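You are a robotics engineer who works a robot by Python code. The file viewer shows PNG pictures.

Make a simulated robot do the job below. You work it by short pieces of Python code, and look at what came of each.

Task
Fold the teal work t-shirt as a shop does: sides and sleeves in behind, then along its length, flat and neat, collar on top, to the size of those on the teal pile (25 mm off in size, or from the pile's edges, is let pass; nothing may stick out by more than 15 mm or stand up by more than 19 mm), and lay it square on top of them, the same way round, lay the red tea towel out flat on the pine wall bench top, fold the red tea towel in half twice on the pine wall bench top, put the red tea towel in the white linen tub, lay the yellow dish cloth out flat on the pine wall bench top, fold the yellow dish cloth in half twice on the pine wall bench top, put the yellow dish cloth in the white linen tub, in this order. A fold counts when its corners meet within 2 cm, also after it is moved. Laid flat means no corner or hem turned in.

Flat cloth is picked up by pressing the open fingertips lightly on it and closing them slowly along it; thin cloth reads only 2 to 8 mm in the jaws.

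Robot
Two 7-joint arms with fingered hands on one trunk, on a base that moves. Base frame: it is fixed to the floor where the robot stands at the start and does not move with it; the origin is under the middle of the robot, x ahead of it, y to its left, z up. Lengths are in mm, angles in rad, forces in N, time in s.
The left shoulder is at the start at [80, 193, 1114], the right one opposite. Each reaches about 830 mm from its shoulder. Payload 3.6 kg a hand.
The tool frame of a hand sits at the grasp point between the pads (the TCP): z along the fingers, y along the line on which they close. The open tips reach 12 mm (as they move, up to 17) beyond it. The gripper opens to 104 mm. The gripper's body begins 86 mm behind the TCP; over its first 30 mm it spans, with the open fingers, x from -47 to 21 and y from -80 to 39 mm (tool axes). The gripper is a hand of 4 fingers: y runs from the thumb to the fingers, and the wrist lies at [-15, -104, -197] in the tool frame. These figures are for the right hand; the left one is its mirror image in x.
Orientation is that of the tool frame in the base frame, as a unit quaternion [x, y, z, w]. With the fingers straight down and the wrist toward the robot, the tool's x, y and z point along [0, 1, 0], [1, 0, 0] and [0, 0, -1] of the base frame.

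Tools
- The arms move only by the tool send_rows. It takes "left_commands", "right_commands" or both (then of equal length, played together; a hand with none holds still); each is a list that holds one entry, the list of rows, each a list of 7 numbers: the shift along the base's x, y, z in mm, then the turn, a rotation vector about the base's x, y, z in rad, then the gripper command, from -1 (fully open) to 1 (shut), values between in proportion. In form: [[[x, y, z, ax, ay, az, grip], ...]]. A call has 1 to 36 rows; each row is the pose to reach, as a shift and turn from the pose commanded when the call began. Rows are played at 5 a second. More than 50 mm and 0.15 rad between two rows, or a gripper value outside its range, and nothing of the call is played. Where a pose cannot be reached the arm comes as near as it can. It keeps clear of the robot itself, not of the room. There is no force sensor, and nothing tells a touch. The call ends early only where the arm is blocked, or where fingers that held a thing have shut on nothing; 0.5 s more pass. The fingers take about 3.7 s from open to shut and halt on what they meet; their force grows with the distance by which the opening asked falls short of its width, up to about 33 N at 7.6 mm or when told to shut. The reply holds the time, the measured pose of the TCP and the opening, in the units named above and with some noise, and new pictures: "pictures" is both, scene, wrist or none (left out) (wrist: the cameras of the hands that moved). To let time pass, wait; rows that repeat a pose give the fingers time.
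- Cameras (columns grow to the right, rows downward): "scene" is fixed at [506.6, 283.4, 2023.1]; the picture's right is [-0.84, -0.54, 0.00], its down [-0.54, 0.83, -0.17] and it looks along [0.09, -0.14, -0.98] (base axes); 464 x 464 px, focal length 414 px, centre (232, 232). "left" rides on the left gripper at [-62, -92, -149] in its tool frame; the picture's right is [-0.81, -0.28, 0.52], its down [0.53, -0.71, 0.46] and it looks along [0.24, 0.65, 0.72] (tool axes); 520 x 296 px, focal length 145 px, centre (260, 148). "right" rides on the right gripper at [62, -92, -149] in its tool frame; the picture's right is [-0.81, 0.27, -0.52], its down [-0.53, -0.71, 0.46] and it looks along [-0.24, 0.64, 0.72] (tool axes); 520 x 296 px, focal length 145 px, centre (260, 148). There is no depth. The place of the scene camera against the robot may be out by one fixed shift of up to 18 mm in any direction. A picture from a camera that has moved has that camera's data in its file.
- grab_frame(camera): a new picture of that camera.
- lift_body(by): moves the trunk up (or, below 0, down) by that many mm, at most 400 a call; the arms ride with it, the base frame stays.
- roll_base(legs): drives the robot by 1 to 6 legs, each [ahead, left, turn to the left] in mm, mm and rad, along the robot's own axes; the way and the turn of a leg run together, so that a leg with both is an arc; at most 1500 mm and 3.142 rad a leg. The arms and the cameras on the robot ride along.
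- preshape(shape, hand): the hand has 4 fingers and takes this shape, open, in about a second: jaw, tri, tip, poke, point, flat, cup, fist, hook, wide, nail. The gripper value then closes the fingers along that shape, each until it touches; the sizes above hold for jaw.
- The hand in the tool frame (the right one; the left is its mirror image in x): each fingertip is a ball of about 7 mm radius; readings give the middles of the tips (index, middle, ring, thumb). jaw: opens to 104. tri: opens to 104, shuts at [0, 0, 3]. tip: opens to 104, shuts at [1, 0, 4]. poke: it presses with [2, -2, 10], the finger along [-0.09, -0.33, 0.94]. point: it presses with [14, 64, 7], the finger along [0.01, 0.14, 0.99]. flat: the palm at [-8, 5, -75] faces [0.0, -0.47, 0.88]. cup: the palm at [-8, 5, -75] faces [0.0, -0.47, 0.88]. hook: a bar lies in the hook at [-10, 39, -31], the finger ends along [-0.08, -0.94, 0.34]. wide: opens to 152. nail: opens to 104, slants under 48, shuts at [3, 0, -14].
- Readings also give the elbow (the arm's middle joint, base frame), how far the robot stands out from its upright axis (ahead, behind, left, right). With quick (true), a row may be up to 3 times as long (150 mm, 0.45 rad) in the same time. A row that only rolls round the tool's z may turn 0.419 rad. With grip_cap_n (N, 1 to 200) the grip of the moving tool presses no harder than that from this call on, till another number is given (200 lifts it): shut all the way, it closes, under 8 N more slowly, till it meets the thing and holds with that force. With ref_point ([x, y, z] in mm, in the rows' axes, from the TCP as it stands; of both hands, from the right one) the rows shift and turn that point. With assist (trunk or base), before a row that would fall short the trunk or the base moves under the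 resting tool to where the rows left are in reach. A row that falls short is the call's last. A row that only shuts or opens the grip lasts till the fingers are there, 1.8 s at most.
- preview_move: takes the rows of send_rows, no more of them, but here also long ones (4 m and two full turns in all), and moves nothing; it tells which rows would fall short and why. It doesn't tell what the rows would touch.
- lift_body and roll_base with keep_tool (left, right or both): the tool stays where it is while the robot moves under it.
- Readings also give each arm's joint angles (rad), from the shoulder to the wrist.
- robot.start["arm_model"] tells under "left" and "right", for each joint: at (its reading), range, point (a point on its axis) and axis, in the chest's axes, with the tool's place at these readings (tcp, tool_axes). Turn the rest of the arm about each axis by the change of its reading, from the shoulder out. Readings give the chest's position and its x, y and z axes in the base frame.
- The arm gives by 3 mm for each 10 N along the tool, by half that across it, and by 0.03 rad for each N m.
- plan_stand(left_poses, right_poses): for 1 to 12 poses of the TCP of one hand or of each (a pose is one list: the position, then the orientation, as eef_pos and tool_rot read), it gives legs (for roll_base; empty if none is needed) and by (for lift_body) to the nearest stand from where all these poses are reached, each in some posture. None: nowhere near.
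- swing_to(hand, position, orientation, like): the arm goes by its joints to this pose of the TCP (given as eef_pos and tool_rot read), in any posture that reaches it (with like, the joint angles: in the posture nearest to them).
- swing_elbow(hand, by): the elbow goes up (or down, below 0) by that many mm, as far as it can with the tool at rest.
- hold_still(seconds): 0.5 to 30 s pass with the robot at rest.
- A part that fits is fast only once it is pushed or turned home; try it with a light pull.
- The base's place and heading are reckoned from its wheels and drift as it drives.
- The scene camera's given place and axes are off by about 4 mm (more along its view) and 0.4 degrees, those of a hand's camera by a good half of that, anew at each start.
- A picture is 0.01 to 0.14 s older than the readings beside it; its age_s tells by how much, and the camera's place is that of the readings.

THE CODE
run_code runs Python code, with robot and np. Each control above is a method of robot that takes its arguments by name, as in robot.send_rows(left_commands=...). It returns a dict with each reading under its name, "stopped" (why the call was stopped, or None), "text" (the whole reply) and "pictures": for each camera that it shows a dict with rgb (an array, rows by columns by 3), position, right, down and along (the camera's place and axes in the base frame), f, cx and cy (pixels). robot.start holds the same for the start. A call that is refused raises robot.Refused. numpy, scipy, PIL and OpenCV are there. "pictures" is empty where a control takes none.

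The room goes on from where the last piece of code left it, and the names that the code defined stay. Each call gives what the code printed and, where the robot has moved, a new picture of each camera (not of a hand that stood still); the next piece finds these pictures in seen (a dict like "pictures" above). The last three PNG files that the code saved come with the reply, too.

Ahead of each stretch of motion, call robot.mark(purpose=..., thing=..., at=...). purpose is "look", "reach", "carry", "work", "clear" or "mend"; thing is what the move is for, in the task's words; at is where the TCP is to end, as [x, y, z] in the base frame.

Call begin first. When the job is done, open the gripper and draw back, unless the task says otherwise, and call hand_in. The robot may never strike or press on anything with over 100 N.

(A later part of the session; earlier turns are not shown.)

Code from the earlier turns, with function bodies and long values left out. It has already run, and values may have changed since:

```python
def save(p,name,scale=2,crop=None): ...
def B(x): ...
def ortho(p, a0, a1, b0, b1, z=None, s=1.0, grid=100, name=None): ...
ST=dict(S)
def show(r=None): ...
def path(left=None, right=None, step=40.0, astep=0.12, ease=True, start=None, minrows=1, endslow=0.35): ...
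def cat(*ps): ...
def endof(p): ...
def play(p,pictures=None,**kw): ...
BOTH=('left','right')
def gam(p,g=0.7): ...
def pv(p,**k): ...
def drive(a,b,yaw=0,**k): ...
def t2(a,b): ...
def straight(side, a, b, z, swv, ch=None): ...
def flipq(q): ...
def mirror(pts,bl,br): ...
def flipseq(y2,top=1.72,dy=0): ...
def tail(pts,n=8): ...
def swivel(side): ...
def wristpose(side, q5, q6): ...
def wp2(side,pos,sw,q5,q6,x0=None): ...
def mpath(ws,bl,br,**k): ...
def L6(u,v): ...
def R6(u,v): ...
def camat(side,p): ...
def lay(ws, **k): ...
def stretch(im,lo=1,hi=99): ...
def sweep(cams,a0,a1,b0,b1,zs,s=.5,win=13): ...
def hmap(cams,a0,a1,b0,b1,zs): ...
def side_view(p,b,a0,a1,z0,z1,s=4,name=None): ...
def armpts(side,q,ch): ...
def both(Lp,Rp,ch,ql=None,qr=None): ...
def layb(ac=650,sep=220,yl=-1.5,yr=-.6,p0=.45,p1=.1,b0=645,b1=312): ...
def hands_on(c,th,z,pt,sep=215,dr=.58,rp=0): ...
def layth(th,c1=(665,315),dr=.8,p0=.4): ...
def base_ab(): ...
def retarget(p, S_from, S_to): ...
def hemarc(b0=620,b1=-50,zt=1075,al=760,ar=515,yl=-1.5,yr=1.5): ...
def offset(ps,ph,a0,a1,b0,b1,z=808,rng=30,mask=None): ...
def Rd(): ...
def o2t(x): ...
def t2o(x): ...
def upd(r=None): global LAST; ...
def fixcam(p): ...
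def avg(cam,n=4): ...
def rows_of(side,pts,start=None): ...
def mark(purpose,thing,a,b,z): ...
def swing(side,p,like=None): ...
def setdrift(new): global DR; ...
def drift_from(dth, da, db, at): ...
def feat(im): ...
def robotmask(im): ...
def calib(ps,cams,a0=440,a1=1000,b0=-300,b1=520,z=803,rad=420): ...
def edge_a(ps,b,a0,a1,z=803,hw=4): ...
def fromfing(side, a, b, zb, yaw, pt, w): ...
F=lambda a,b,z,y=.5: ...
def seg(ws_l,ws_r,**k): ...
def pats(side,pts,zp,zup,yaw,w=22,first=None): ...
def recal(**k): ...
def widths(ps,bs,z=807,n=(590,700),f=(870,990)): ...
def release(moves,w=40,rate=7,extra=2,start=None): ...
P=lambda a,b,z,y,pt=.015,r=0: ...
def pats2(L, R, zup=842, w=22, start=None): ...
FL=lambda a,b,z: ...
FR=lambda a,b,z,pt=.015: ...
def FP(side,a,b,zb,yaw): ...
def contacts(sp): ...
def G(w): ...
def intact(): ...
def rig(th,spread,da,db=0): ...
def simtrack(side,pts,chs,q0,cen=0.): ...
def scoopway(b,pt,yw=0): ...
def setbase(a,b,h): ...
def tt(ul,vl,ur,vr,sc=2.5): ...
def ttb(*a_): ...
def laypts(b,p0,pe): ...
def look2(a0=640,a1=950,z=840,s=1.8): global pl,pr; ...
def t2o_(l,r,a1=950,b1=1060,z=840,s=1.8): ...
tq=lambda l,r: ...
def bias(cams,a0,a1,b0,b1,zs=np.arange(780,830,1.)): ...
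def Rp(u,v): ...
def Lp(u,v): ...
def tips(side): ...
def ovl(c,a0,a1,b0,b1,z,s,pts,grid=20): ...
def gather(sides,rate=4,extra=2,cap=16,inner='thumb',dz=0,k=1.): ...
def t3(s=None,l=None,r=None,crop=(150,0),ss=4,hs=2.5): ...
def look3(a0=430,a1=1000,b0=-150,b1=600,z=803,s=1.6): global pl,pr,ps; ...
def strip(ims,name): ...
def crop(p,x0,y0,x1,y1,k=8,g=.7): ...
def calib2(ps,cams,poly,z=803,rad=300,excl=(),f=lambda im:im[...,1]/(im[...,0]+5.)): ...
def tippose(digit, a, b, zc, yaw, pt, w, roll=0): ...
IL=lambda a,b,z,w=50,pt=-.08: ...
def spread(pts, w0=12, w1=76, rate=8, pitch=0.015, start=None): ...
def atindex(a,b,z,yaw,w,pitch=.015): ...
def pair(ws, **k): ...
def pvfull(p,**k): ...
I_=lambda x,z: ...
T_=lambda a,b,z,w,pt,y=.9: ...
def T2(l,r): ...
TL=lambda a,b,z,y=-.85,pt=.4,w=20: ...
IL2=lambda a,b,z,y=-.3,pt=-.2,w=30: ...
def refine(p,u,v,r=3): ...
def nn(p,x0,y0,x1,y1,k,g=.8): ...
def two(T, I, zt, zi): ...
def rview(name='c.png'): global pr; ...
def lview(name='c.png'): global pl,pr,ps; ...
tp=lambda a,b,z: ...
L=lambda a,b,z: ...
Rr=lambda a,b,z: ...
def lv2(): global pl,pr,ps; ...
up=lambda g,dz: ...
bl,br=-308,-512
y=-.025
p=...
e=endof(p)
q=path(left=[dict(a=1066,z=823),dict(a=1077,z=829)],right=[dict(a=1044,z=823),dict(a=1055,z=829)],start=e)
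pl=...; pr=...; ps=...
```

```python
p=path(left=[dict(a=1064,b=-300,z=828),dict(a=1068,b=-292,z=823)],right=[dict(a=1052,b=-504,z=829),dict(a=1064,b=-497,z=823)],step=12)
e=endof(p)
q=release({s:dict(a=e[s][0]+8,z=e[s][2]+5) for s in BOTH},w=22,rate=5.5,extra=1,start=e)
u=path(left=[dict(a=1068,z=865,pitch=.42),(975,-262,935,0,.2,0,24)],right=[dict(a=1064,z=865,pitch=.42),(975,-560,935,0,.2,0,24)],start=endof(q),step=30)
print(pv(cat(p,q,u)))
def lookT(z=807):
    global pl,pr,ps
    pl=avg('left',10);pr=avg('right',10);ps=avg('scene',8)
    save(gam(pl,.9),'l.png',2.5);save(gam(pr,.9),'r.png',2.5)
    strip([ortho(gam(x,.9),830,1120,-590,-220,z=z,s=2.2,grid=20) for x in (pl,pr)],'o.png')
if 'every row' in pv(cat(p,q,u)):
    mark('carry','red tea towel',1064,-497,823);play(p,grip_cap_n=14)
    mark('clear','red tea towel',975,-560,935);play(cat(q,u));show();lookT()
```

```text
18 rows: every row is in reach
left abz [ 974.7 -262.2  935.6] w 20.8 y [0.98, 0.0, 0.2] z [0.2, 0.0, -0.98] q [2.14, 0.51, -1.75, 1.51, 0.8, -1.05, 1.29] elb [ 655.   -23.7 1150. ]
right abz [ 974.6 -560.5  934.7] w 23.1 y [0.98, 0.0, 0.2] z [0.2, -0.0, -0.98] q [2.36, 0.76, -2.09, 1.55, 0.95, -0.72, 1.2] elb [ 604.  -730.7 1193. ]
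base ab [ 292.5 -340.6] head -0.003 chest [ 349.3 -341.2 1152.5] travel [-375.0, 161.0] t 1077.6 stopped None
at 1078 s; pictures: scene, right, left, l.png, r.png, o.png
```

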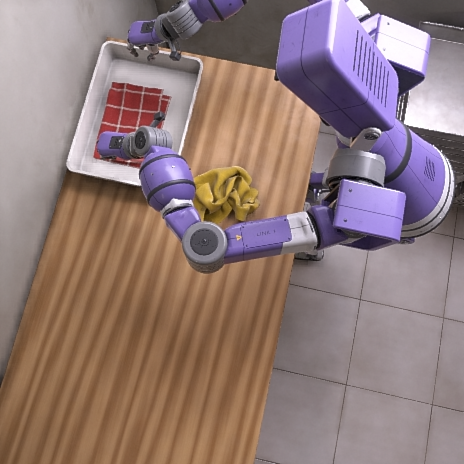

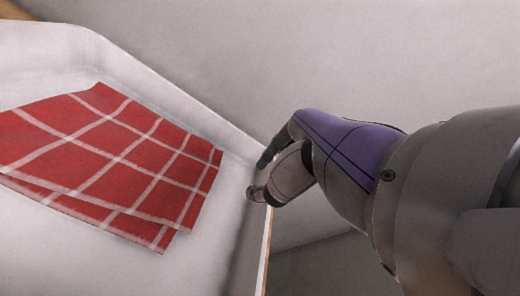

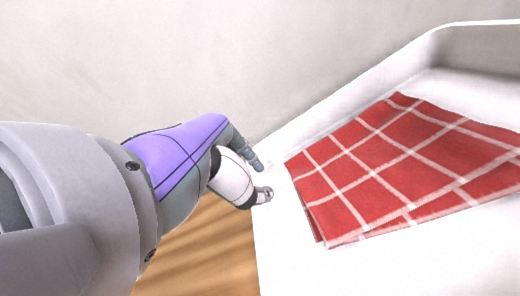

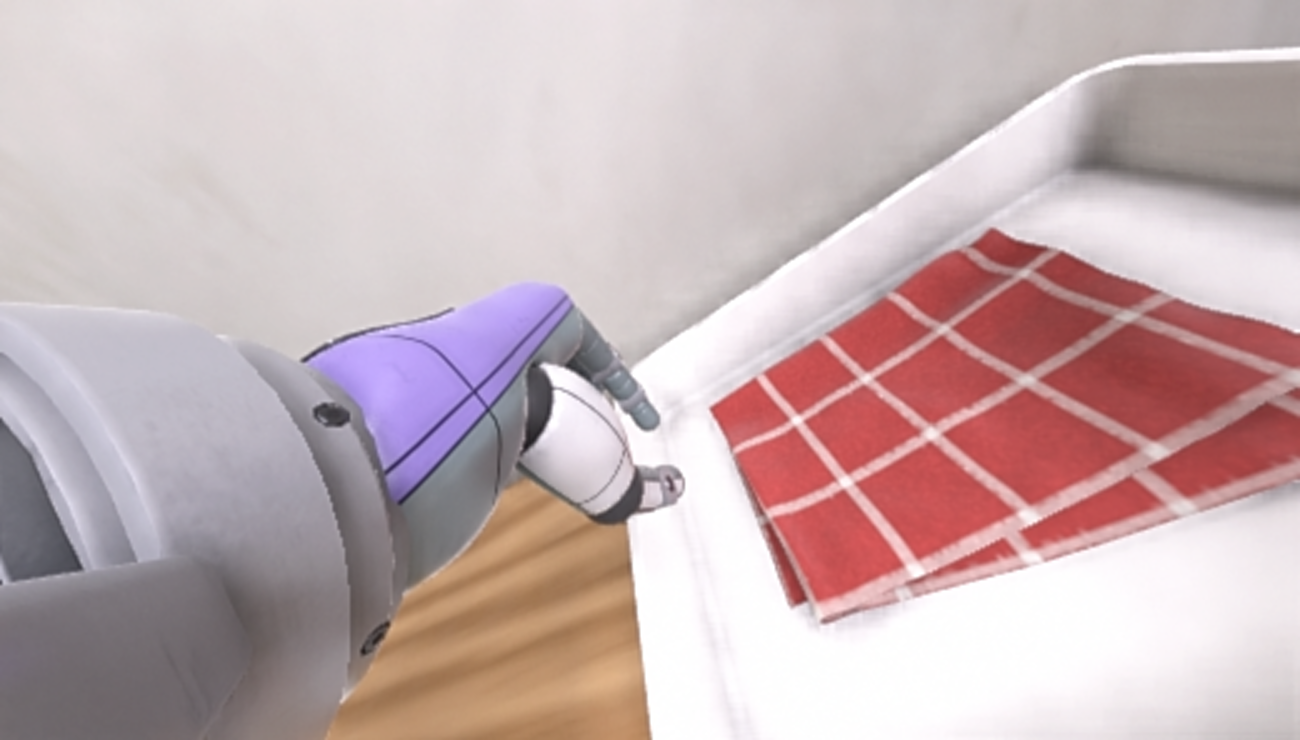

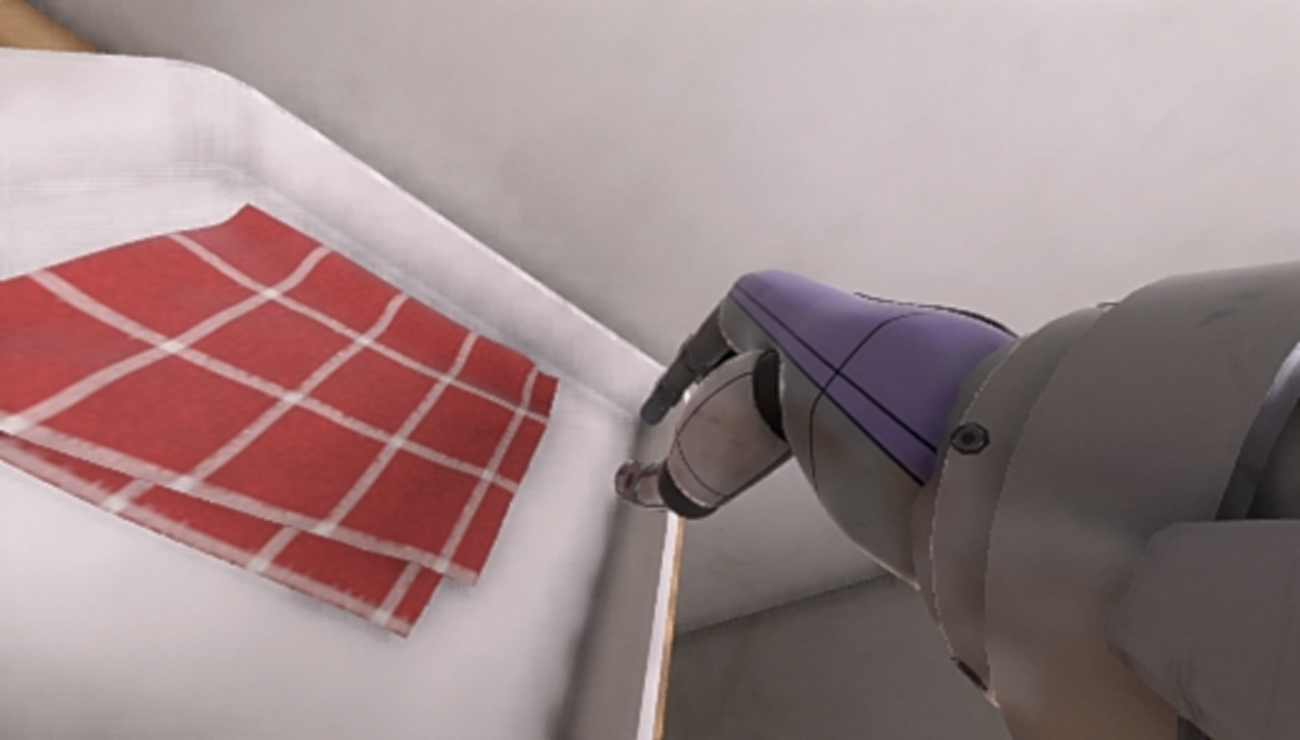

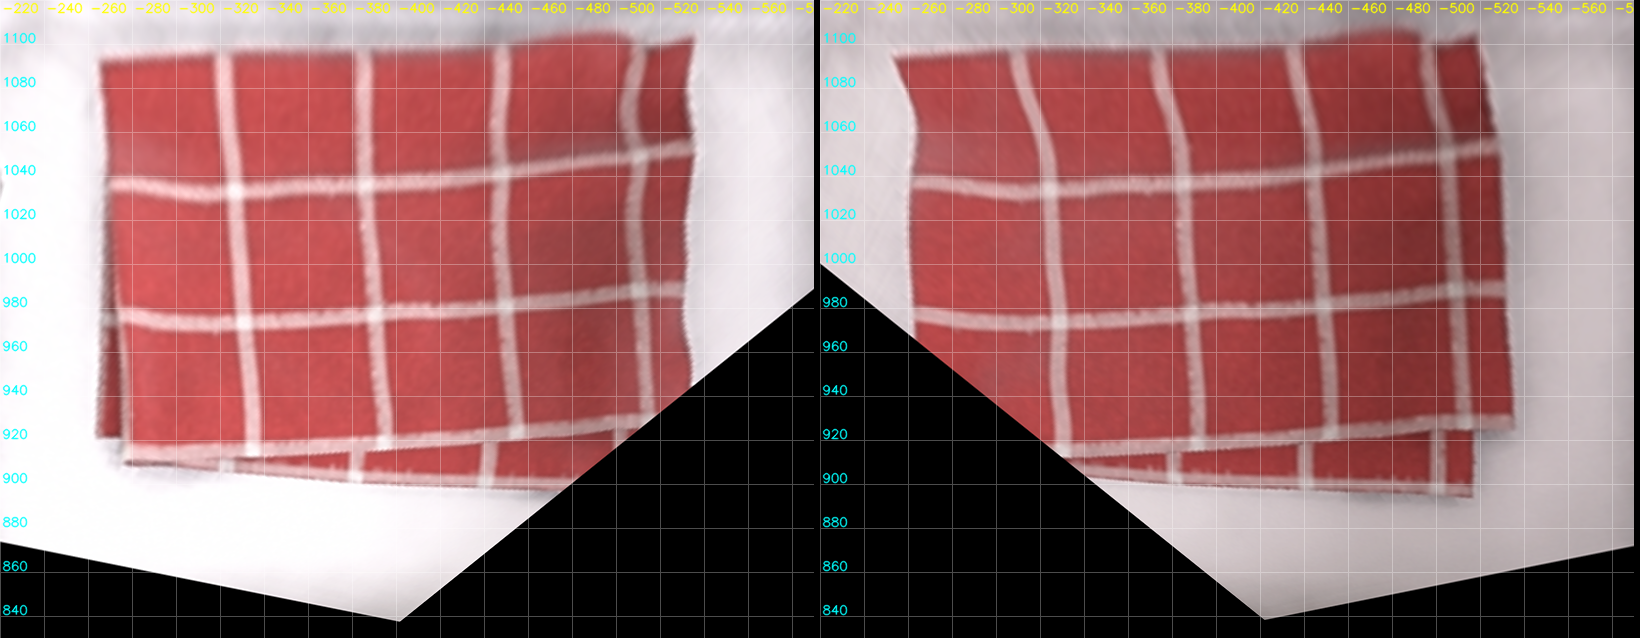

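```python
for k,l,r in (('m2l2',(1027,380),(397,441)),('m2l3',(931,433),(291,397)),('m3l2',(943,329),(449,379)),('m3l3',(866,378),(363,339)),('hem l2',(1152,449),(324,527)),('P3 l2',(1184,507),(257,565)),('crestR',(991,229),(557,378))):
    print(k,T2(refine(pl,l[0]/2.5,l[1]/2.5),refine(pr,r[0]/2.5,r[1]/2.5)) if k[0]!='c' else T2((l[0]/2.5,l[1]/2.5),(r[0]/2.5,r[1]/2.5)))
pr=avg('right',16)
strip([ortho(gam(pr,.8),880,990,-555,-445,z=807,s=7,grid=10),nn(pr,140,205,210,265,11)],'c.png')
Lp=lambda a,b,z: tippose('thumb',a,b,z,-1.0,.3,24)
Rp=lambda a,b,z: tippose('thumb',a,b,z,0,.3,24)
p=path(left=[Lp(915,-385,890),Lp(901.5,-428,835),Lp(901.5,-428,812)],right=[Rp(940,-535,885),Rp(931,-530,835),Rp(931,-530,810)],step=35)
print(pv(p))
q=path(left=[Lp(901.5,-428,812)],right=[Rp(904,-525,810)],start=endof(p));print(pv(cat(p,q)))
for yw in (-1.25,-1.0,-.8):
    q2=path(left=[tippose('thumb',950,-450,870,yw,.3,24),tippose('thumb',1000,-492,815,yw,.42,24),tippose('thumb',1025,-495,815,yw,.42,24)],right=[Rp(915,-520,850),Rp(925,-517,811),Rp(925,-517,811)],start=endof(q));print(yw,pv(cat(p,q,q2))[:500])
```

```text
m2l2 ([980.1, -449.5, 808.5], [0.2, 0.2])
m2l3 ([975.6, -389.7, 809.7], [0.1, 0.1])
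m3l2 ([1037.3, -445.8, 812.1], [0.2, 0.2])
m3l3 ([1035.1, -386.0, 808.5], [0.3, 0.3])
hem l2 ([922.0, -452.7, 811.1], [0.3, 0.3])
P3 l2 ([900.7, -441.2, 806.6], [0.4, 0.4])
crestR ([1079.9, -514.9, 830.8], [0.6, 0.6])
14 rows: every row is in reach
16 rows: every row is in reach
-1.25 23 rows: left hand would fall short: row 20, 21, 22, 23 (row 20: the arm is stretched; short by 9.0 mm and 0.017 rad; the last pose is in reach with the trunk moved by -250.0 mm; with assist the robot looks for a place from which the rows 
-1.0 23 rows: left hand would fall short: row 21, 22, 23 (row 21: the arm is stretched; short by 6.0 mm and 0.017 rad; the last pose is in reach with the trunk moved by -150.0 mm; with assist the robot looks for a place from which the rows are 
-0.8 23 rows: left hand would fall short: row 22, 23 (row 22: the arm is stretched; short by 9.0 mm and 0.0 rad; the last pose is in reach with the trunk moved by -100.0 mm; with assist the robot looks for a place from which the rows are in rea
at 1078 s; pictures: scene, c.png
```

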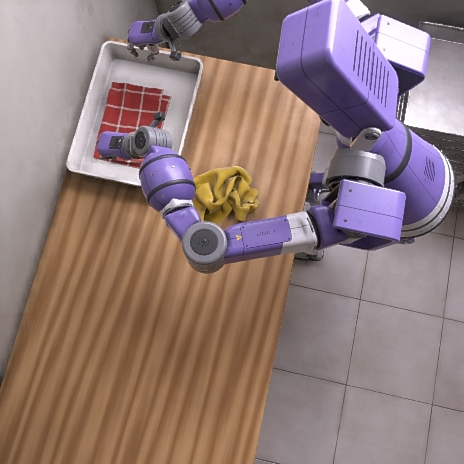

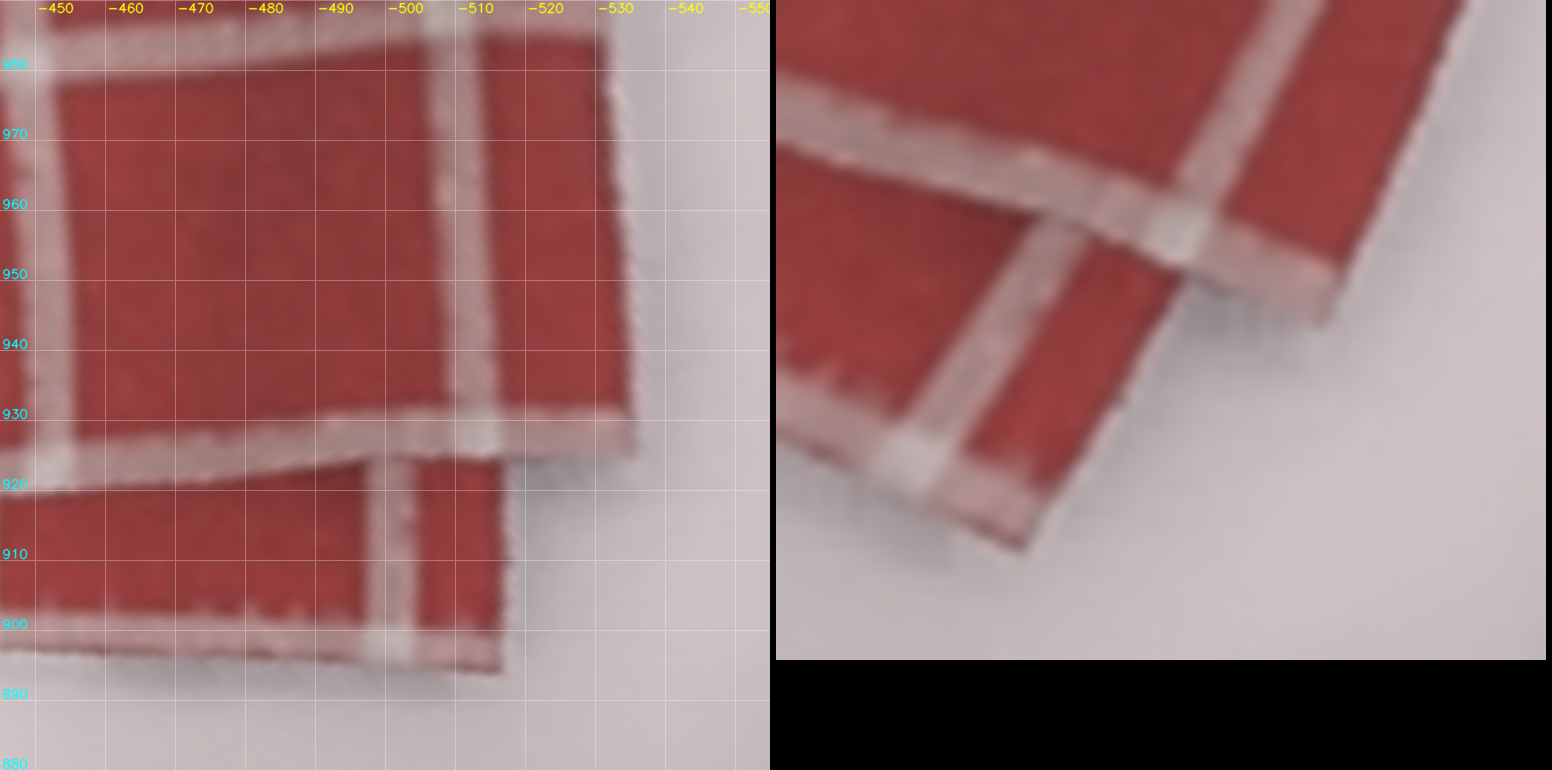

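```python
p=path(left=[Lp(915,-385,890),Lp(901.5,-428,838),Lp(901.5,-428,820)],right=[Rp(940,-535,885),Rp(931,-530,838),Rp(931,-530,820)],step=35)
p1=path(left=[Lp(901.5,-428,812.5)],right=[Rp(931,-530,810.3)],start=endof(p),step=6)
q=path(left=[Lp(901.5,-428,812.5)],right=[Rp(904,-524.5,810.3)],start=endof(p1),step=7)
full=cat(p,p1,q)
for s in BOTH: full[s][:,6]=24
mark('mend','red tea towel',*Rp(904,-524.5,810.3)[:3]);play(full);show();print(tips('left'),tips('right'))
pl=avg('left',10);pr=avg('right',10);ps=avg('scene',8)
save(gam(pl,.9),'l.png',2.5);save(gam(pr,.9),'r.png',2.5)
ortho(gam(ps,1.),850,1130,-580,-220,z=809,s=3,grid=20,name='o.png')
```

```text
left abz [ 910.7 -443.3  823.2] w 21.6 y [0.52, -0.8, 0.29] z [0.16, -0.25, -0.96] q [1.92, 0.28, -1.84, 1.25, 1.49, -0.28, 0.02] elb [ 669.6  -90.5 1081. ]
right abz [ 922.8 -525.1  822.3] w 22.6 y [0.95, -0.0, 0.3] z [0.3, 0.0, -0.95] q [2.04, 0.79, -2.03, 1.74, 0.29, -0.85, 1.7] elb [ 603.2 -737.7 1116. ]
base ab [ 292.5 -340.6] head -0.003 chest [ 348.7 -341.1 1151.7] travel [-375.0, 161.0] t 1082.6 stopped None
[[920.0, -458.7, 824.1], [901.7, -428.4, 815.1]] [[941.9, -525.5, 823.7], [905.7, -524.1, 813.4]]
at 1083 s; pictures: scene, right, left, l.png, r.png, o.png
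```

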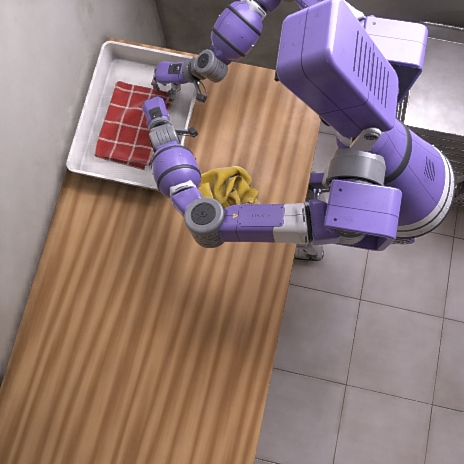

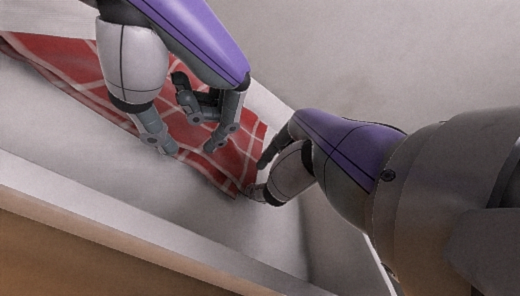

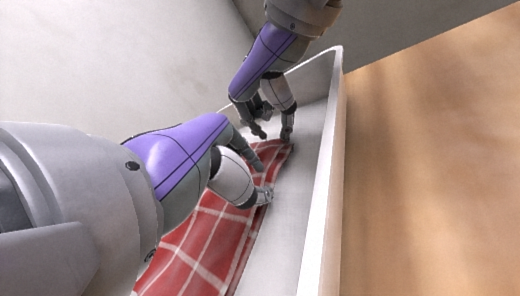

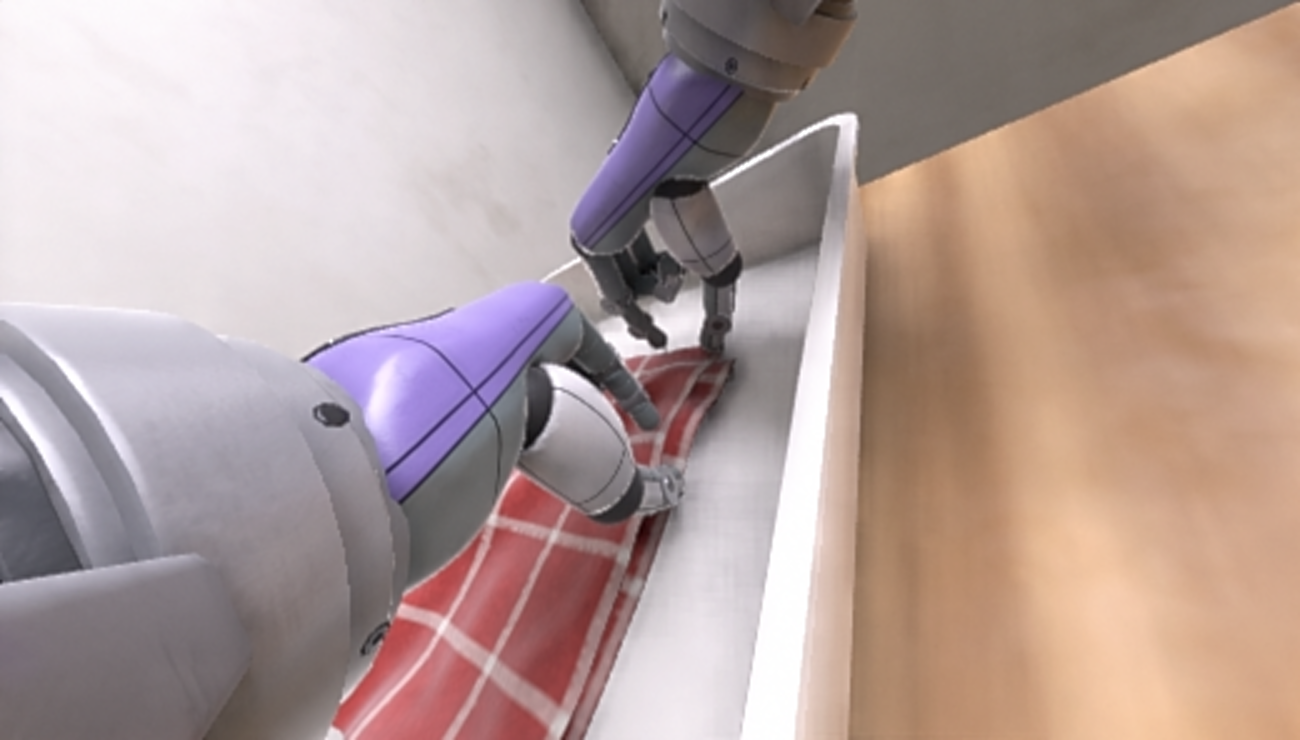

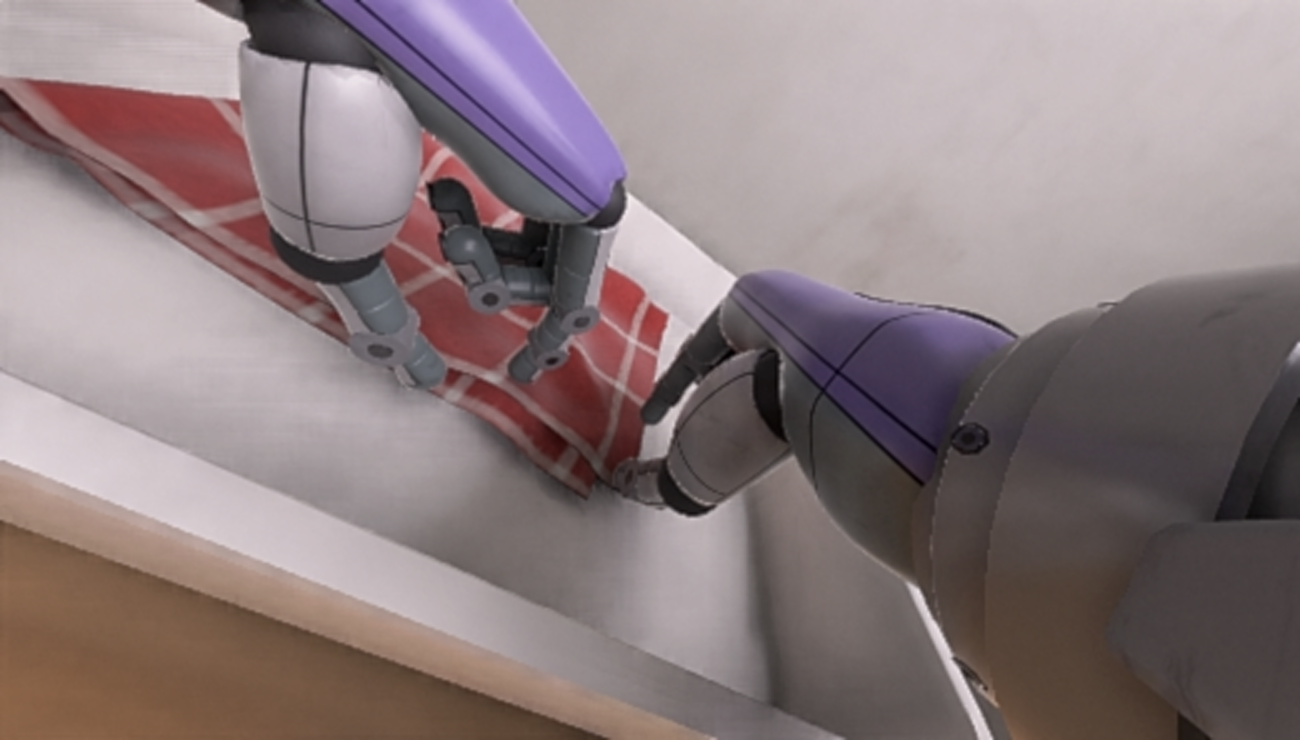

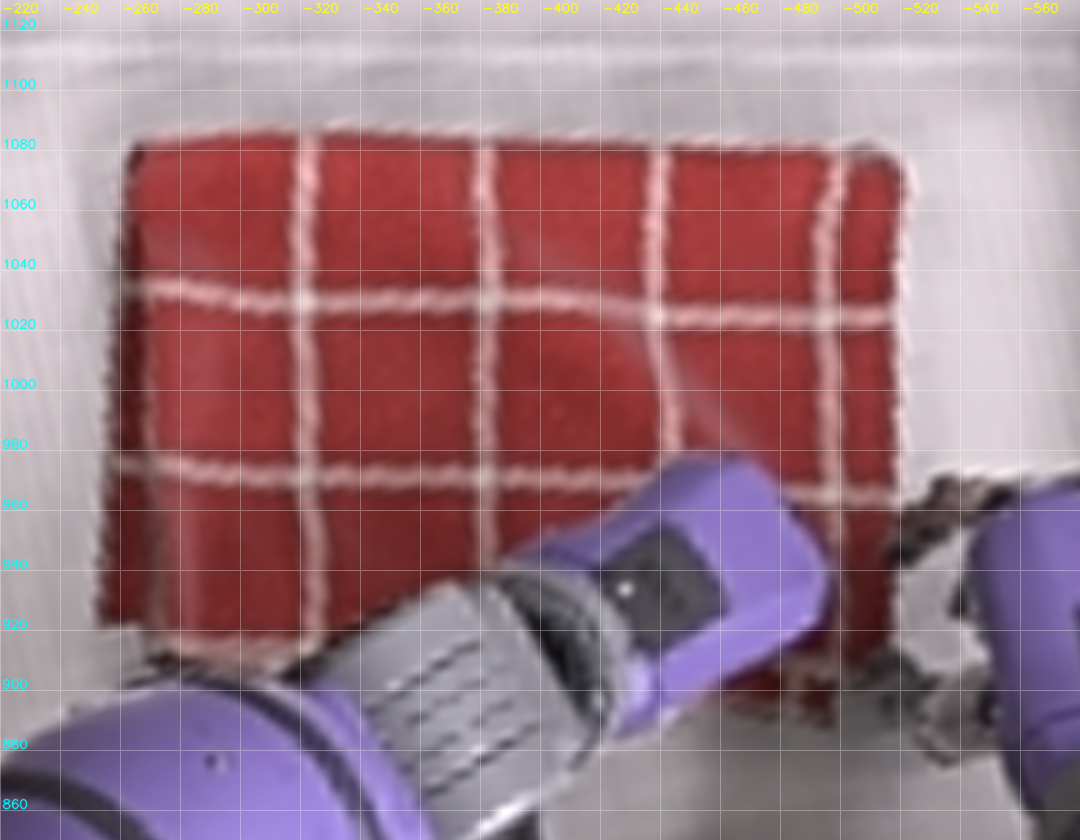

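```python
pr=avg('right',16)
im=ortho(gam(pr,.8),875,985,-550,-420,z=808,s=7,grid=10)
strip([im,nn(pr,190,130,280,215,9)],'c.png');print(B(pr['position']))
```

```text
[ 790.1 -464.6  936.7]
at 1083 s; pictures: c.png
```

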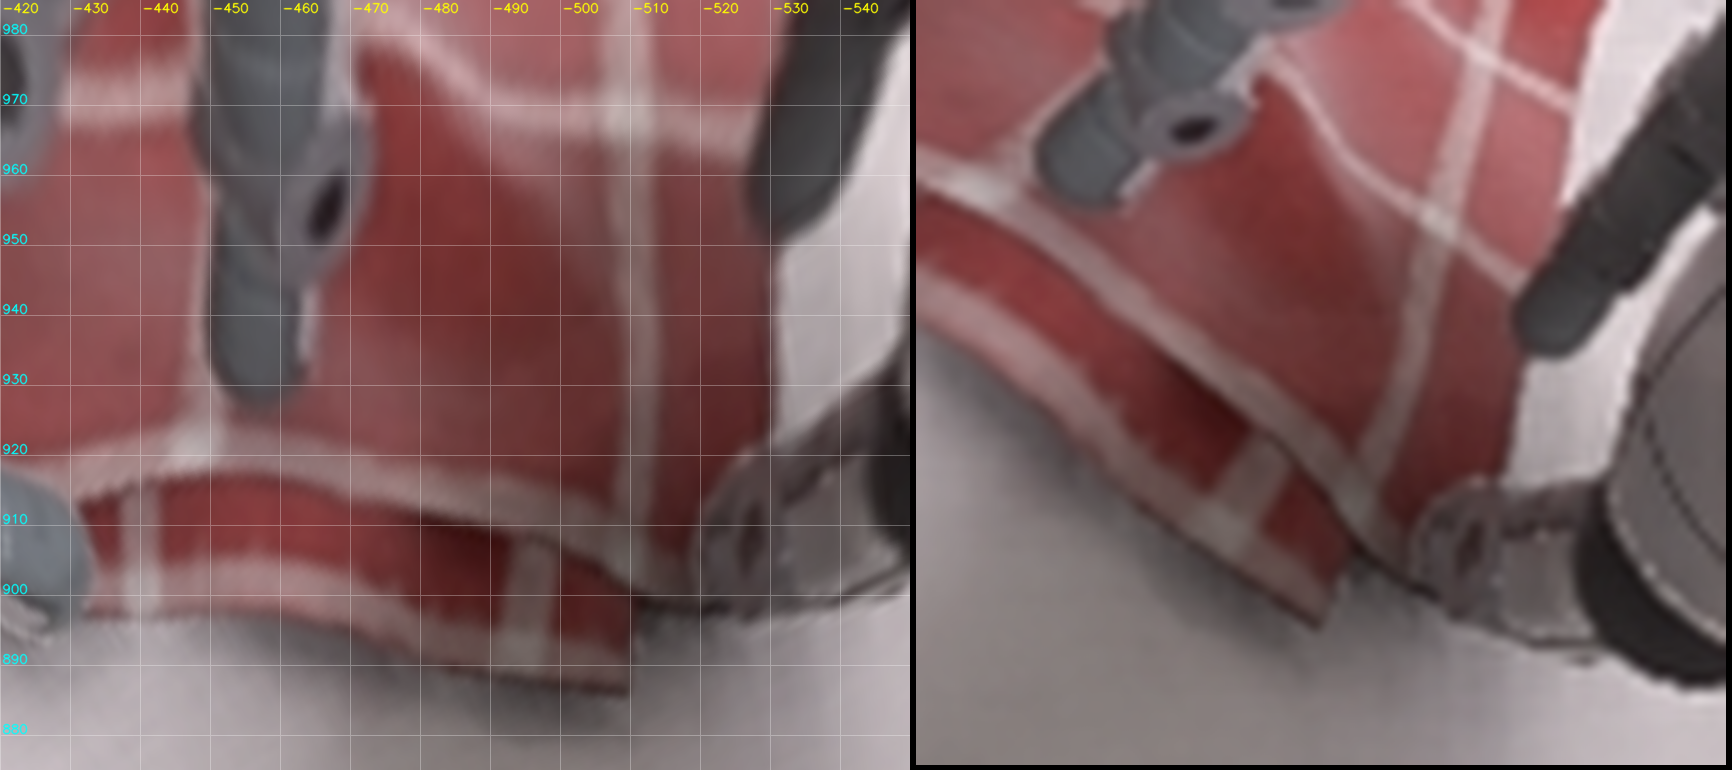

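```python
u=path(right=[Rp(904,-524.5,820),Rp(935,-550,880)],step=25);u['right'][:,6]=24
mark('mend','red tea towel',*Rp(935,-550,880)[:3]);play(u);show()
pr=avg('right',16);pl=avg('left',10);ps=avg('scene',8)
im=ortho(gam(pr,.8),870,1000,-550,-420,z=807,s=6,grid=10)
strip([im,nn(pr,170,160,270,270,7)],'c.png');print(B(pr['position']))
ortho(gam(ps,1.),850,1130,-580,-220,z=809,s=3,grid=20,name='o.png')
```

```text
left abz [ 911.  -443.7  823.8] w 21.1 y [0.52, -0.8, 0.29] z [0.16, -0.25, -0.96] q [1.93, 0.28, -1.84, 1.25, 1.48, -0.28, 0.03] elb [ 669.6  -90.5 1081. ]
right abz [ 952.5 -551.   889.1] w 24.2 y [0.95, -0.0, 0.3] z [0.3, 0.0, -0.95] q [2.22, 0.82, -2.05, 1.7, 0.54, -0.77, 1.5] elb [ 595.8 -746.1 1156. ]
base ab [ 292.5 -340.6] head -0.003 chest [ 349.1 -341.3 1151. ] travel [-375.0, 161.0] t 1084.2 stopped None
[ 820.  -490.4 1004. ]
at 1084 s; pictures: scene, right, c.png, o.png
```

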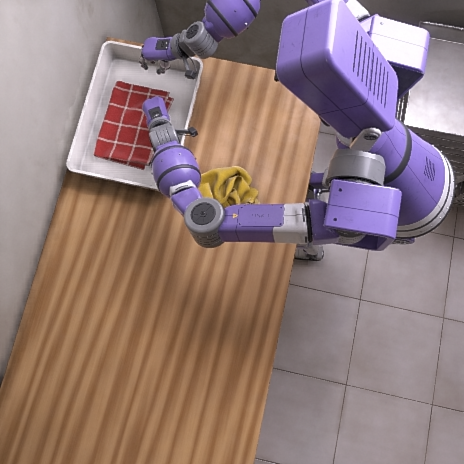

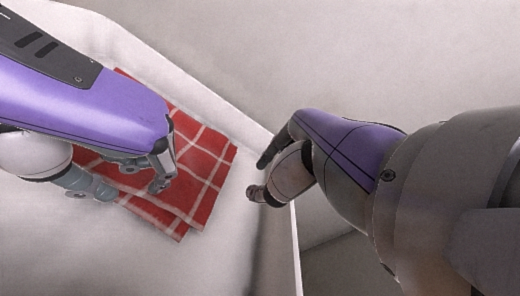

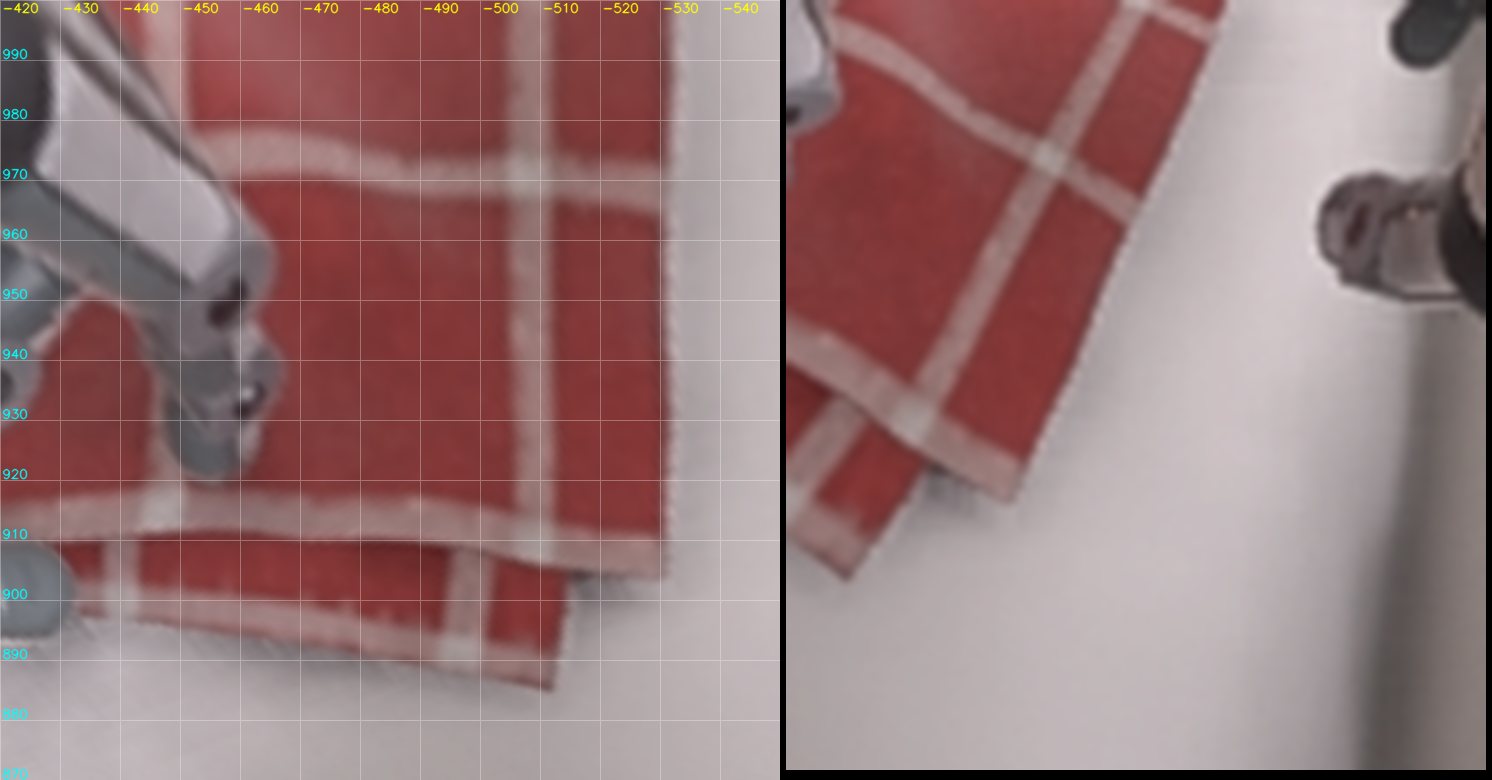

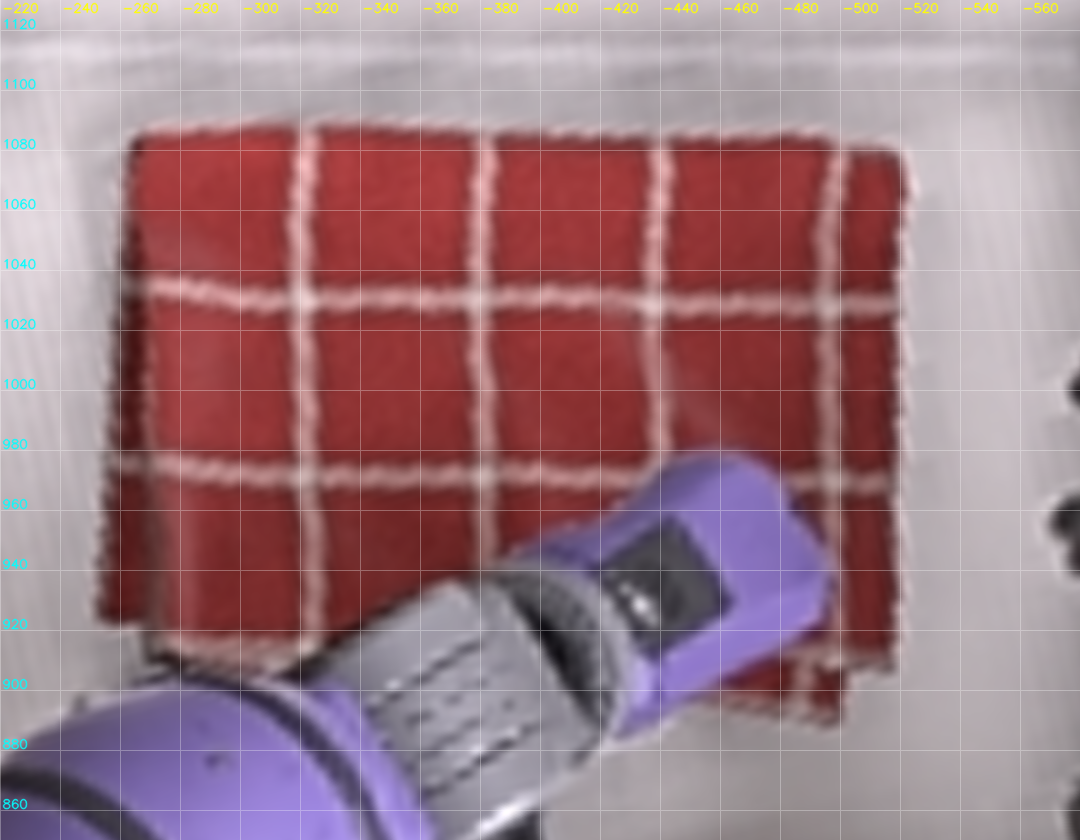

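```python
p=path(left=[Lp(903,-427,822),Lp(914,-424,824),Lp(917.5,-423,820)],right=[Rp(900,-510,845),Rp(892.5,-502,828),Rp(892,-502,819)],step=25)
p1=path(left=[Lp(917.5,-423,815)],right=[Rp(892,-502,811.3)],start=endof(p),step=6)
q=path(left=[Lp(913,-401,815)],right=[Rp(892,-502,811.3)],start=endof(p1),step=6)
full=cat(p,p1,q)
for s in BOTH: full[s][:,6]=24
print(pv(full))
def rT():
    global pl,pr,ps
    pr=avg('right',16);pl=avg('left',10);ps=avg('scene',8)
    strip([ortho(gam(pr,.8),870,1000,-550,-420,z=808,s=6,grid=10),nn(pr,170,130,290,240,7)],'c.png')
    ortho(gam(ps,1.),850,1130,-580,-220,z=809,s=3,grid=20,name='o.png')
if 'every row' in pv(full):
    mark('mend','red tea towel',*Lp(913,-401,815)[:3]);play(full);show();print(tips('left'),tips('right'));rT()
```

```text
15 rows: every row is in reach
left abz [ 922.5 -416.8  825.2] w 21.3 y [0.52, -0.8, 0.29] z [0.16, -0.25, -0.96] q [1.9, 0.34, -1.78, 1.23, 1.65, -0.32, -0.2] elb [ 664.7  -73.8 1075. ]
right abz [ 910.3 -501.8  822.5] w 23.1 y [0.95, -0.0, 0.3] z [0.3, 0.0, -0.95] q [2.06, 0.75, -2.05, 1.8, 0.28, -0.92, 1.75] elb [ 610.8 -728.3 1118. ]
base ab [ 292.5 -340.6] head -0.003 chest [ 349.  -341.3 1151.1] travel [-375.0, 161.0] t 1087.7 stopped None
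[[931.9, -432.2, 826.1], [912.8, -402.4, 816.8]] [[929.4, -502.2, 823.9], [893.1, -502.0, 814.3]]
at 1088 s; pictures: scene, right, left, c.png, o.png
```

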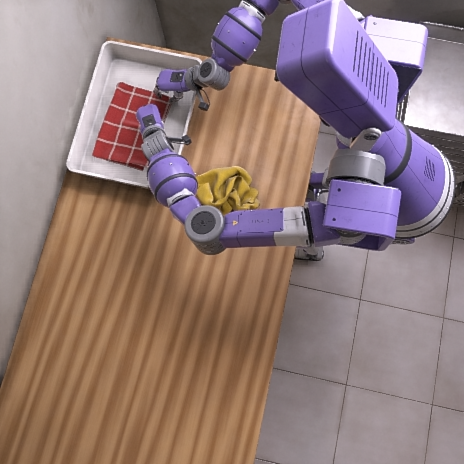

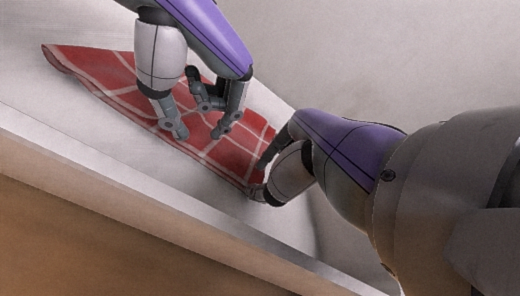

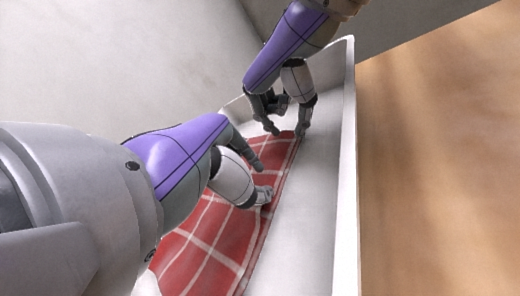

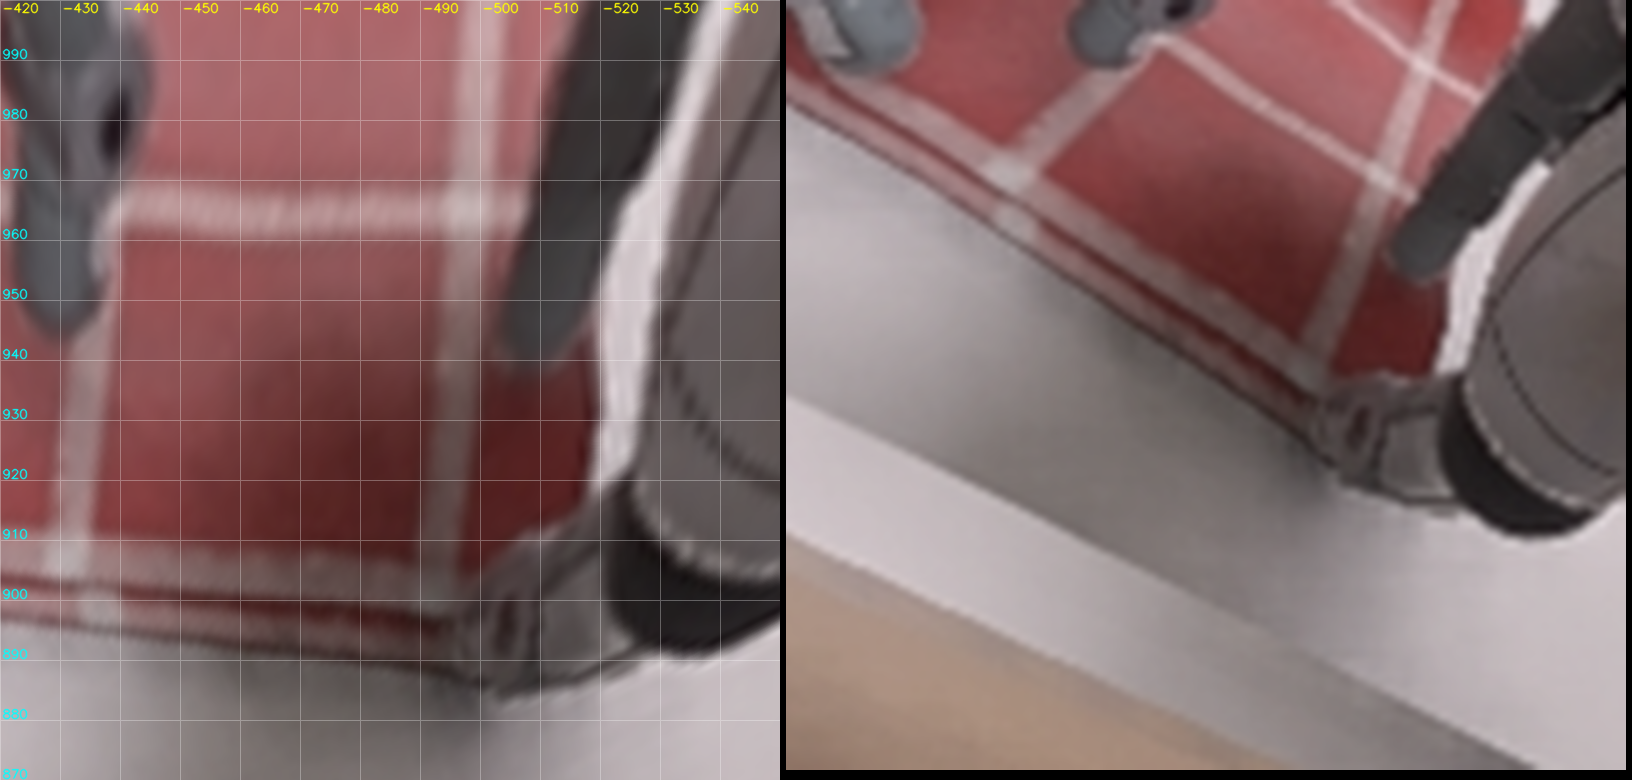

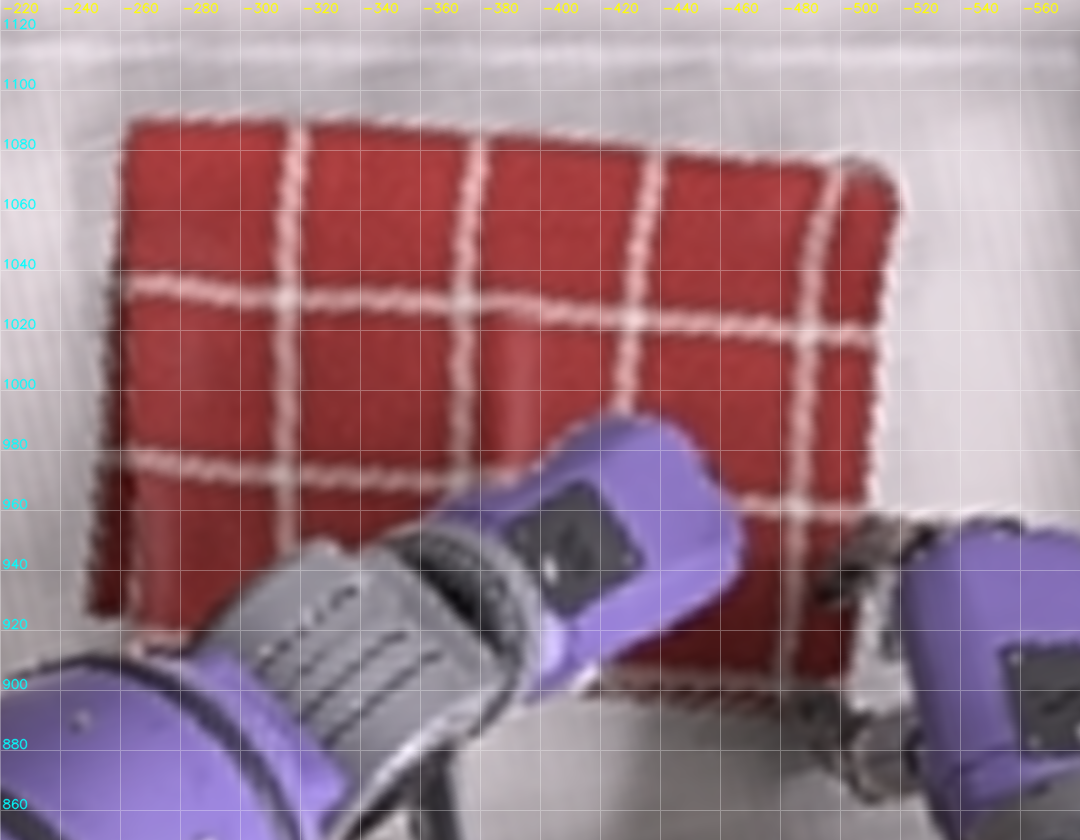

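```python
u=path(left=[Lp(913,-401,826),(935,-380,890,-.9,.15,0,24),(975,-250,935,-.1,.15,0,24)],right=[Rp(892,-502,824),(925,-540,900,.1,.25,0,24),(960,-610,940,.45,.2,0,24)],step=35,astep=.14)
for s in BOTH: u[s][:,6]=24
print(pv(u))
if 'every row' in pv(u):
    mark('clear','red tea towel',960,-610,940);play(u);show();lookT(808)
```

```text
11 rows: every row is in reach
left abz [ 974.5 -250.3  935.2] w 22.6 y [0.98, -0.1, 0.15] z [0.15, -0.01, -0.99] q [2.3, 0.51, -1.97, 1.48, 1.01, -0.85, 1.2] elb [ 649.7  -20.2 1187. ]
right abz [ 960.2 -610.7  940.1] w 23.4 y [0.88, 0.43, 0.2] z [0.18, 0.09, -0.98] q [2.31, 0.94, -1.99, 1.4, 1.81, -0.5, -0.09] elb [ 568.6 -771.1 1171. ]
base ab [ 292.5 -340.6] head -0.003 chest [ 349.6 -341.3 1150.5] travel [-375.0, 161.0] t 1090.4 stopped None
at 1090 s; pictures: scene, right, left, l.png, r.png, o.png
```

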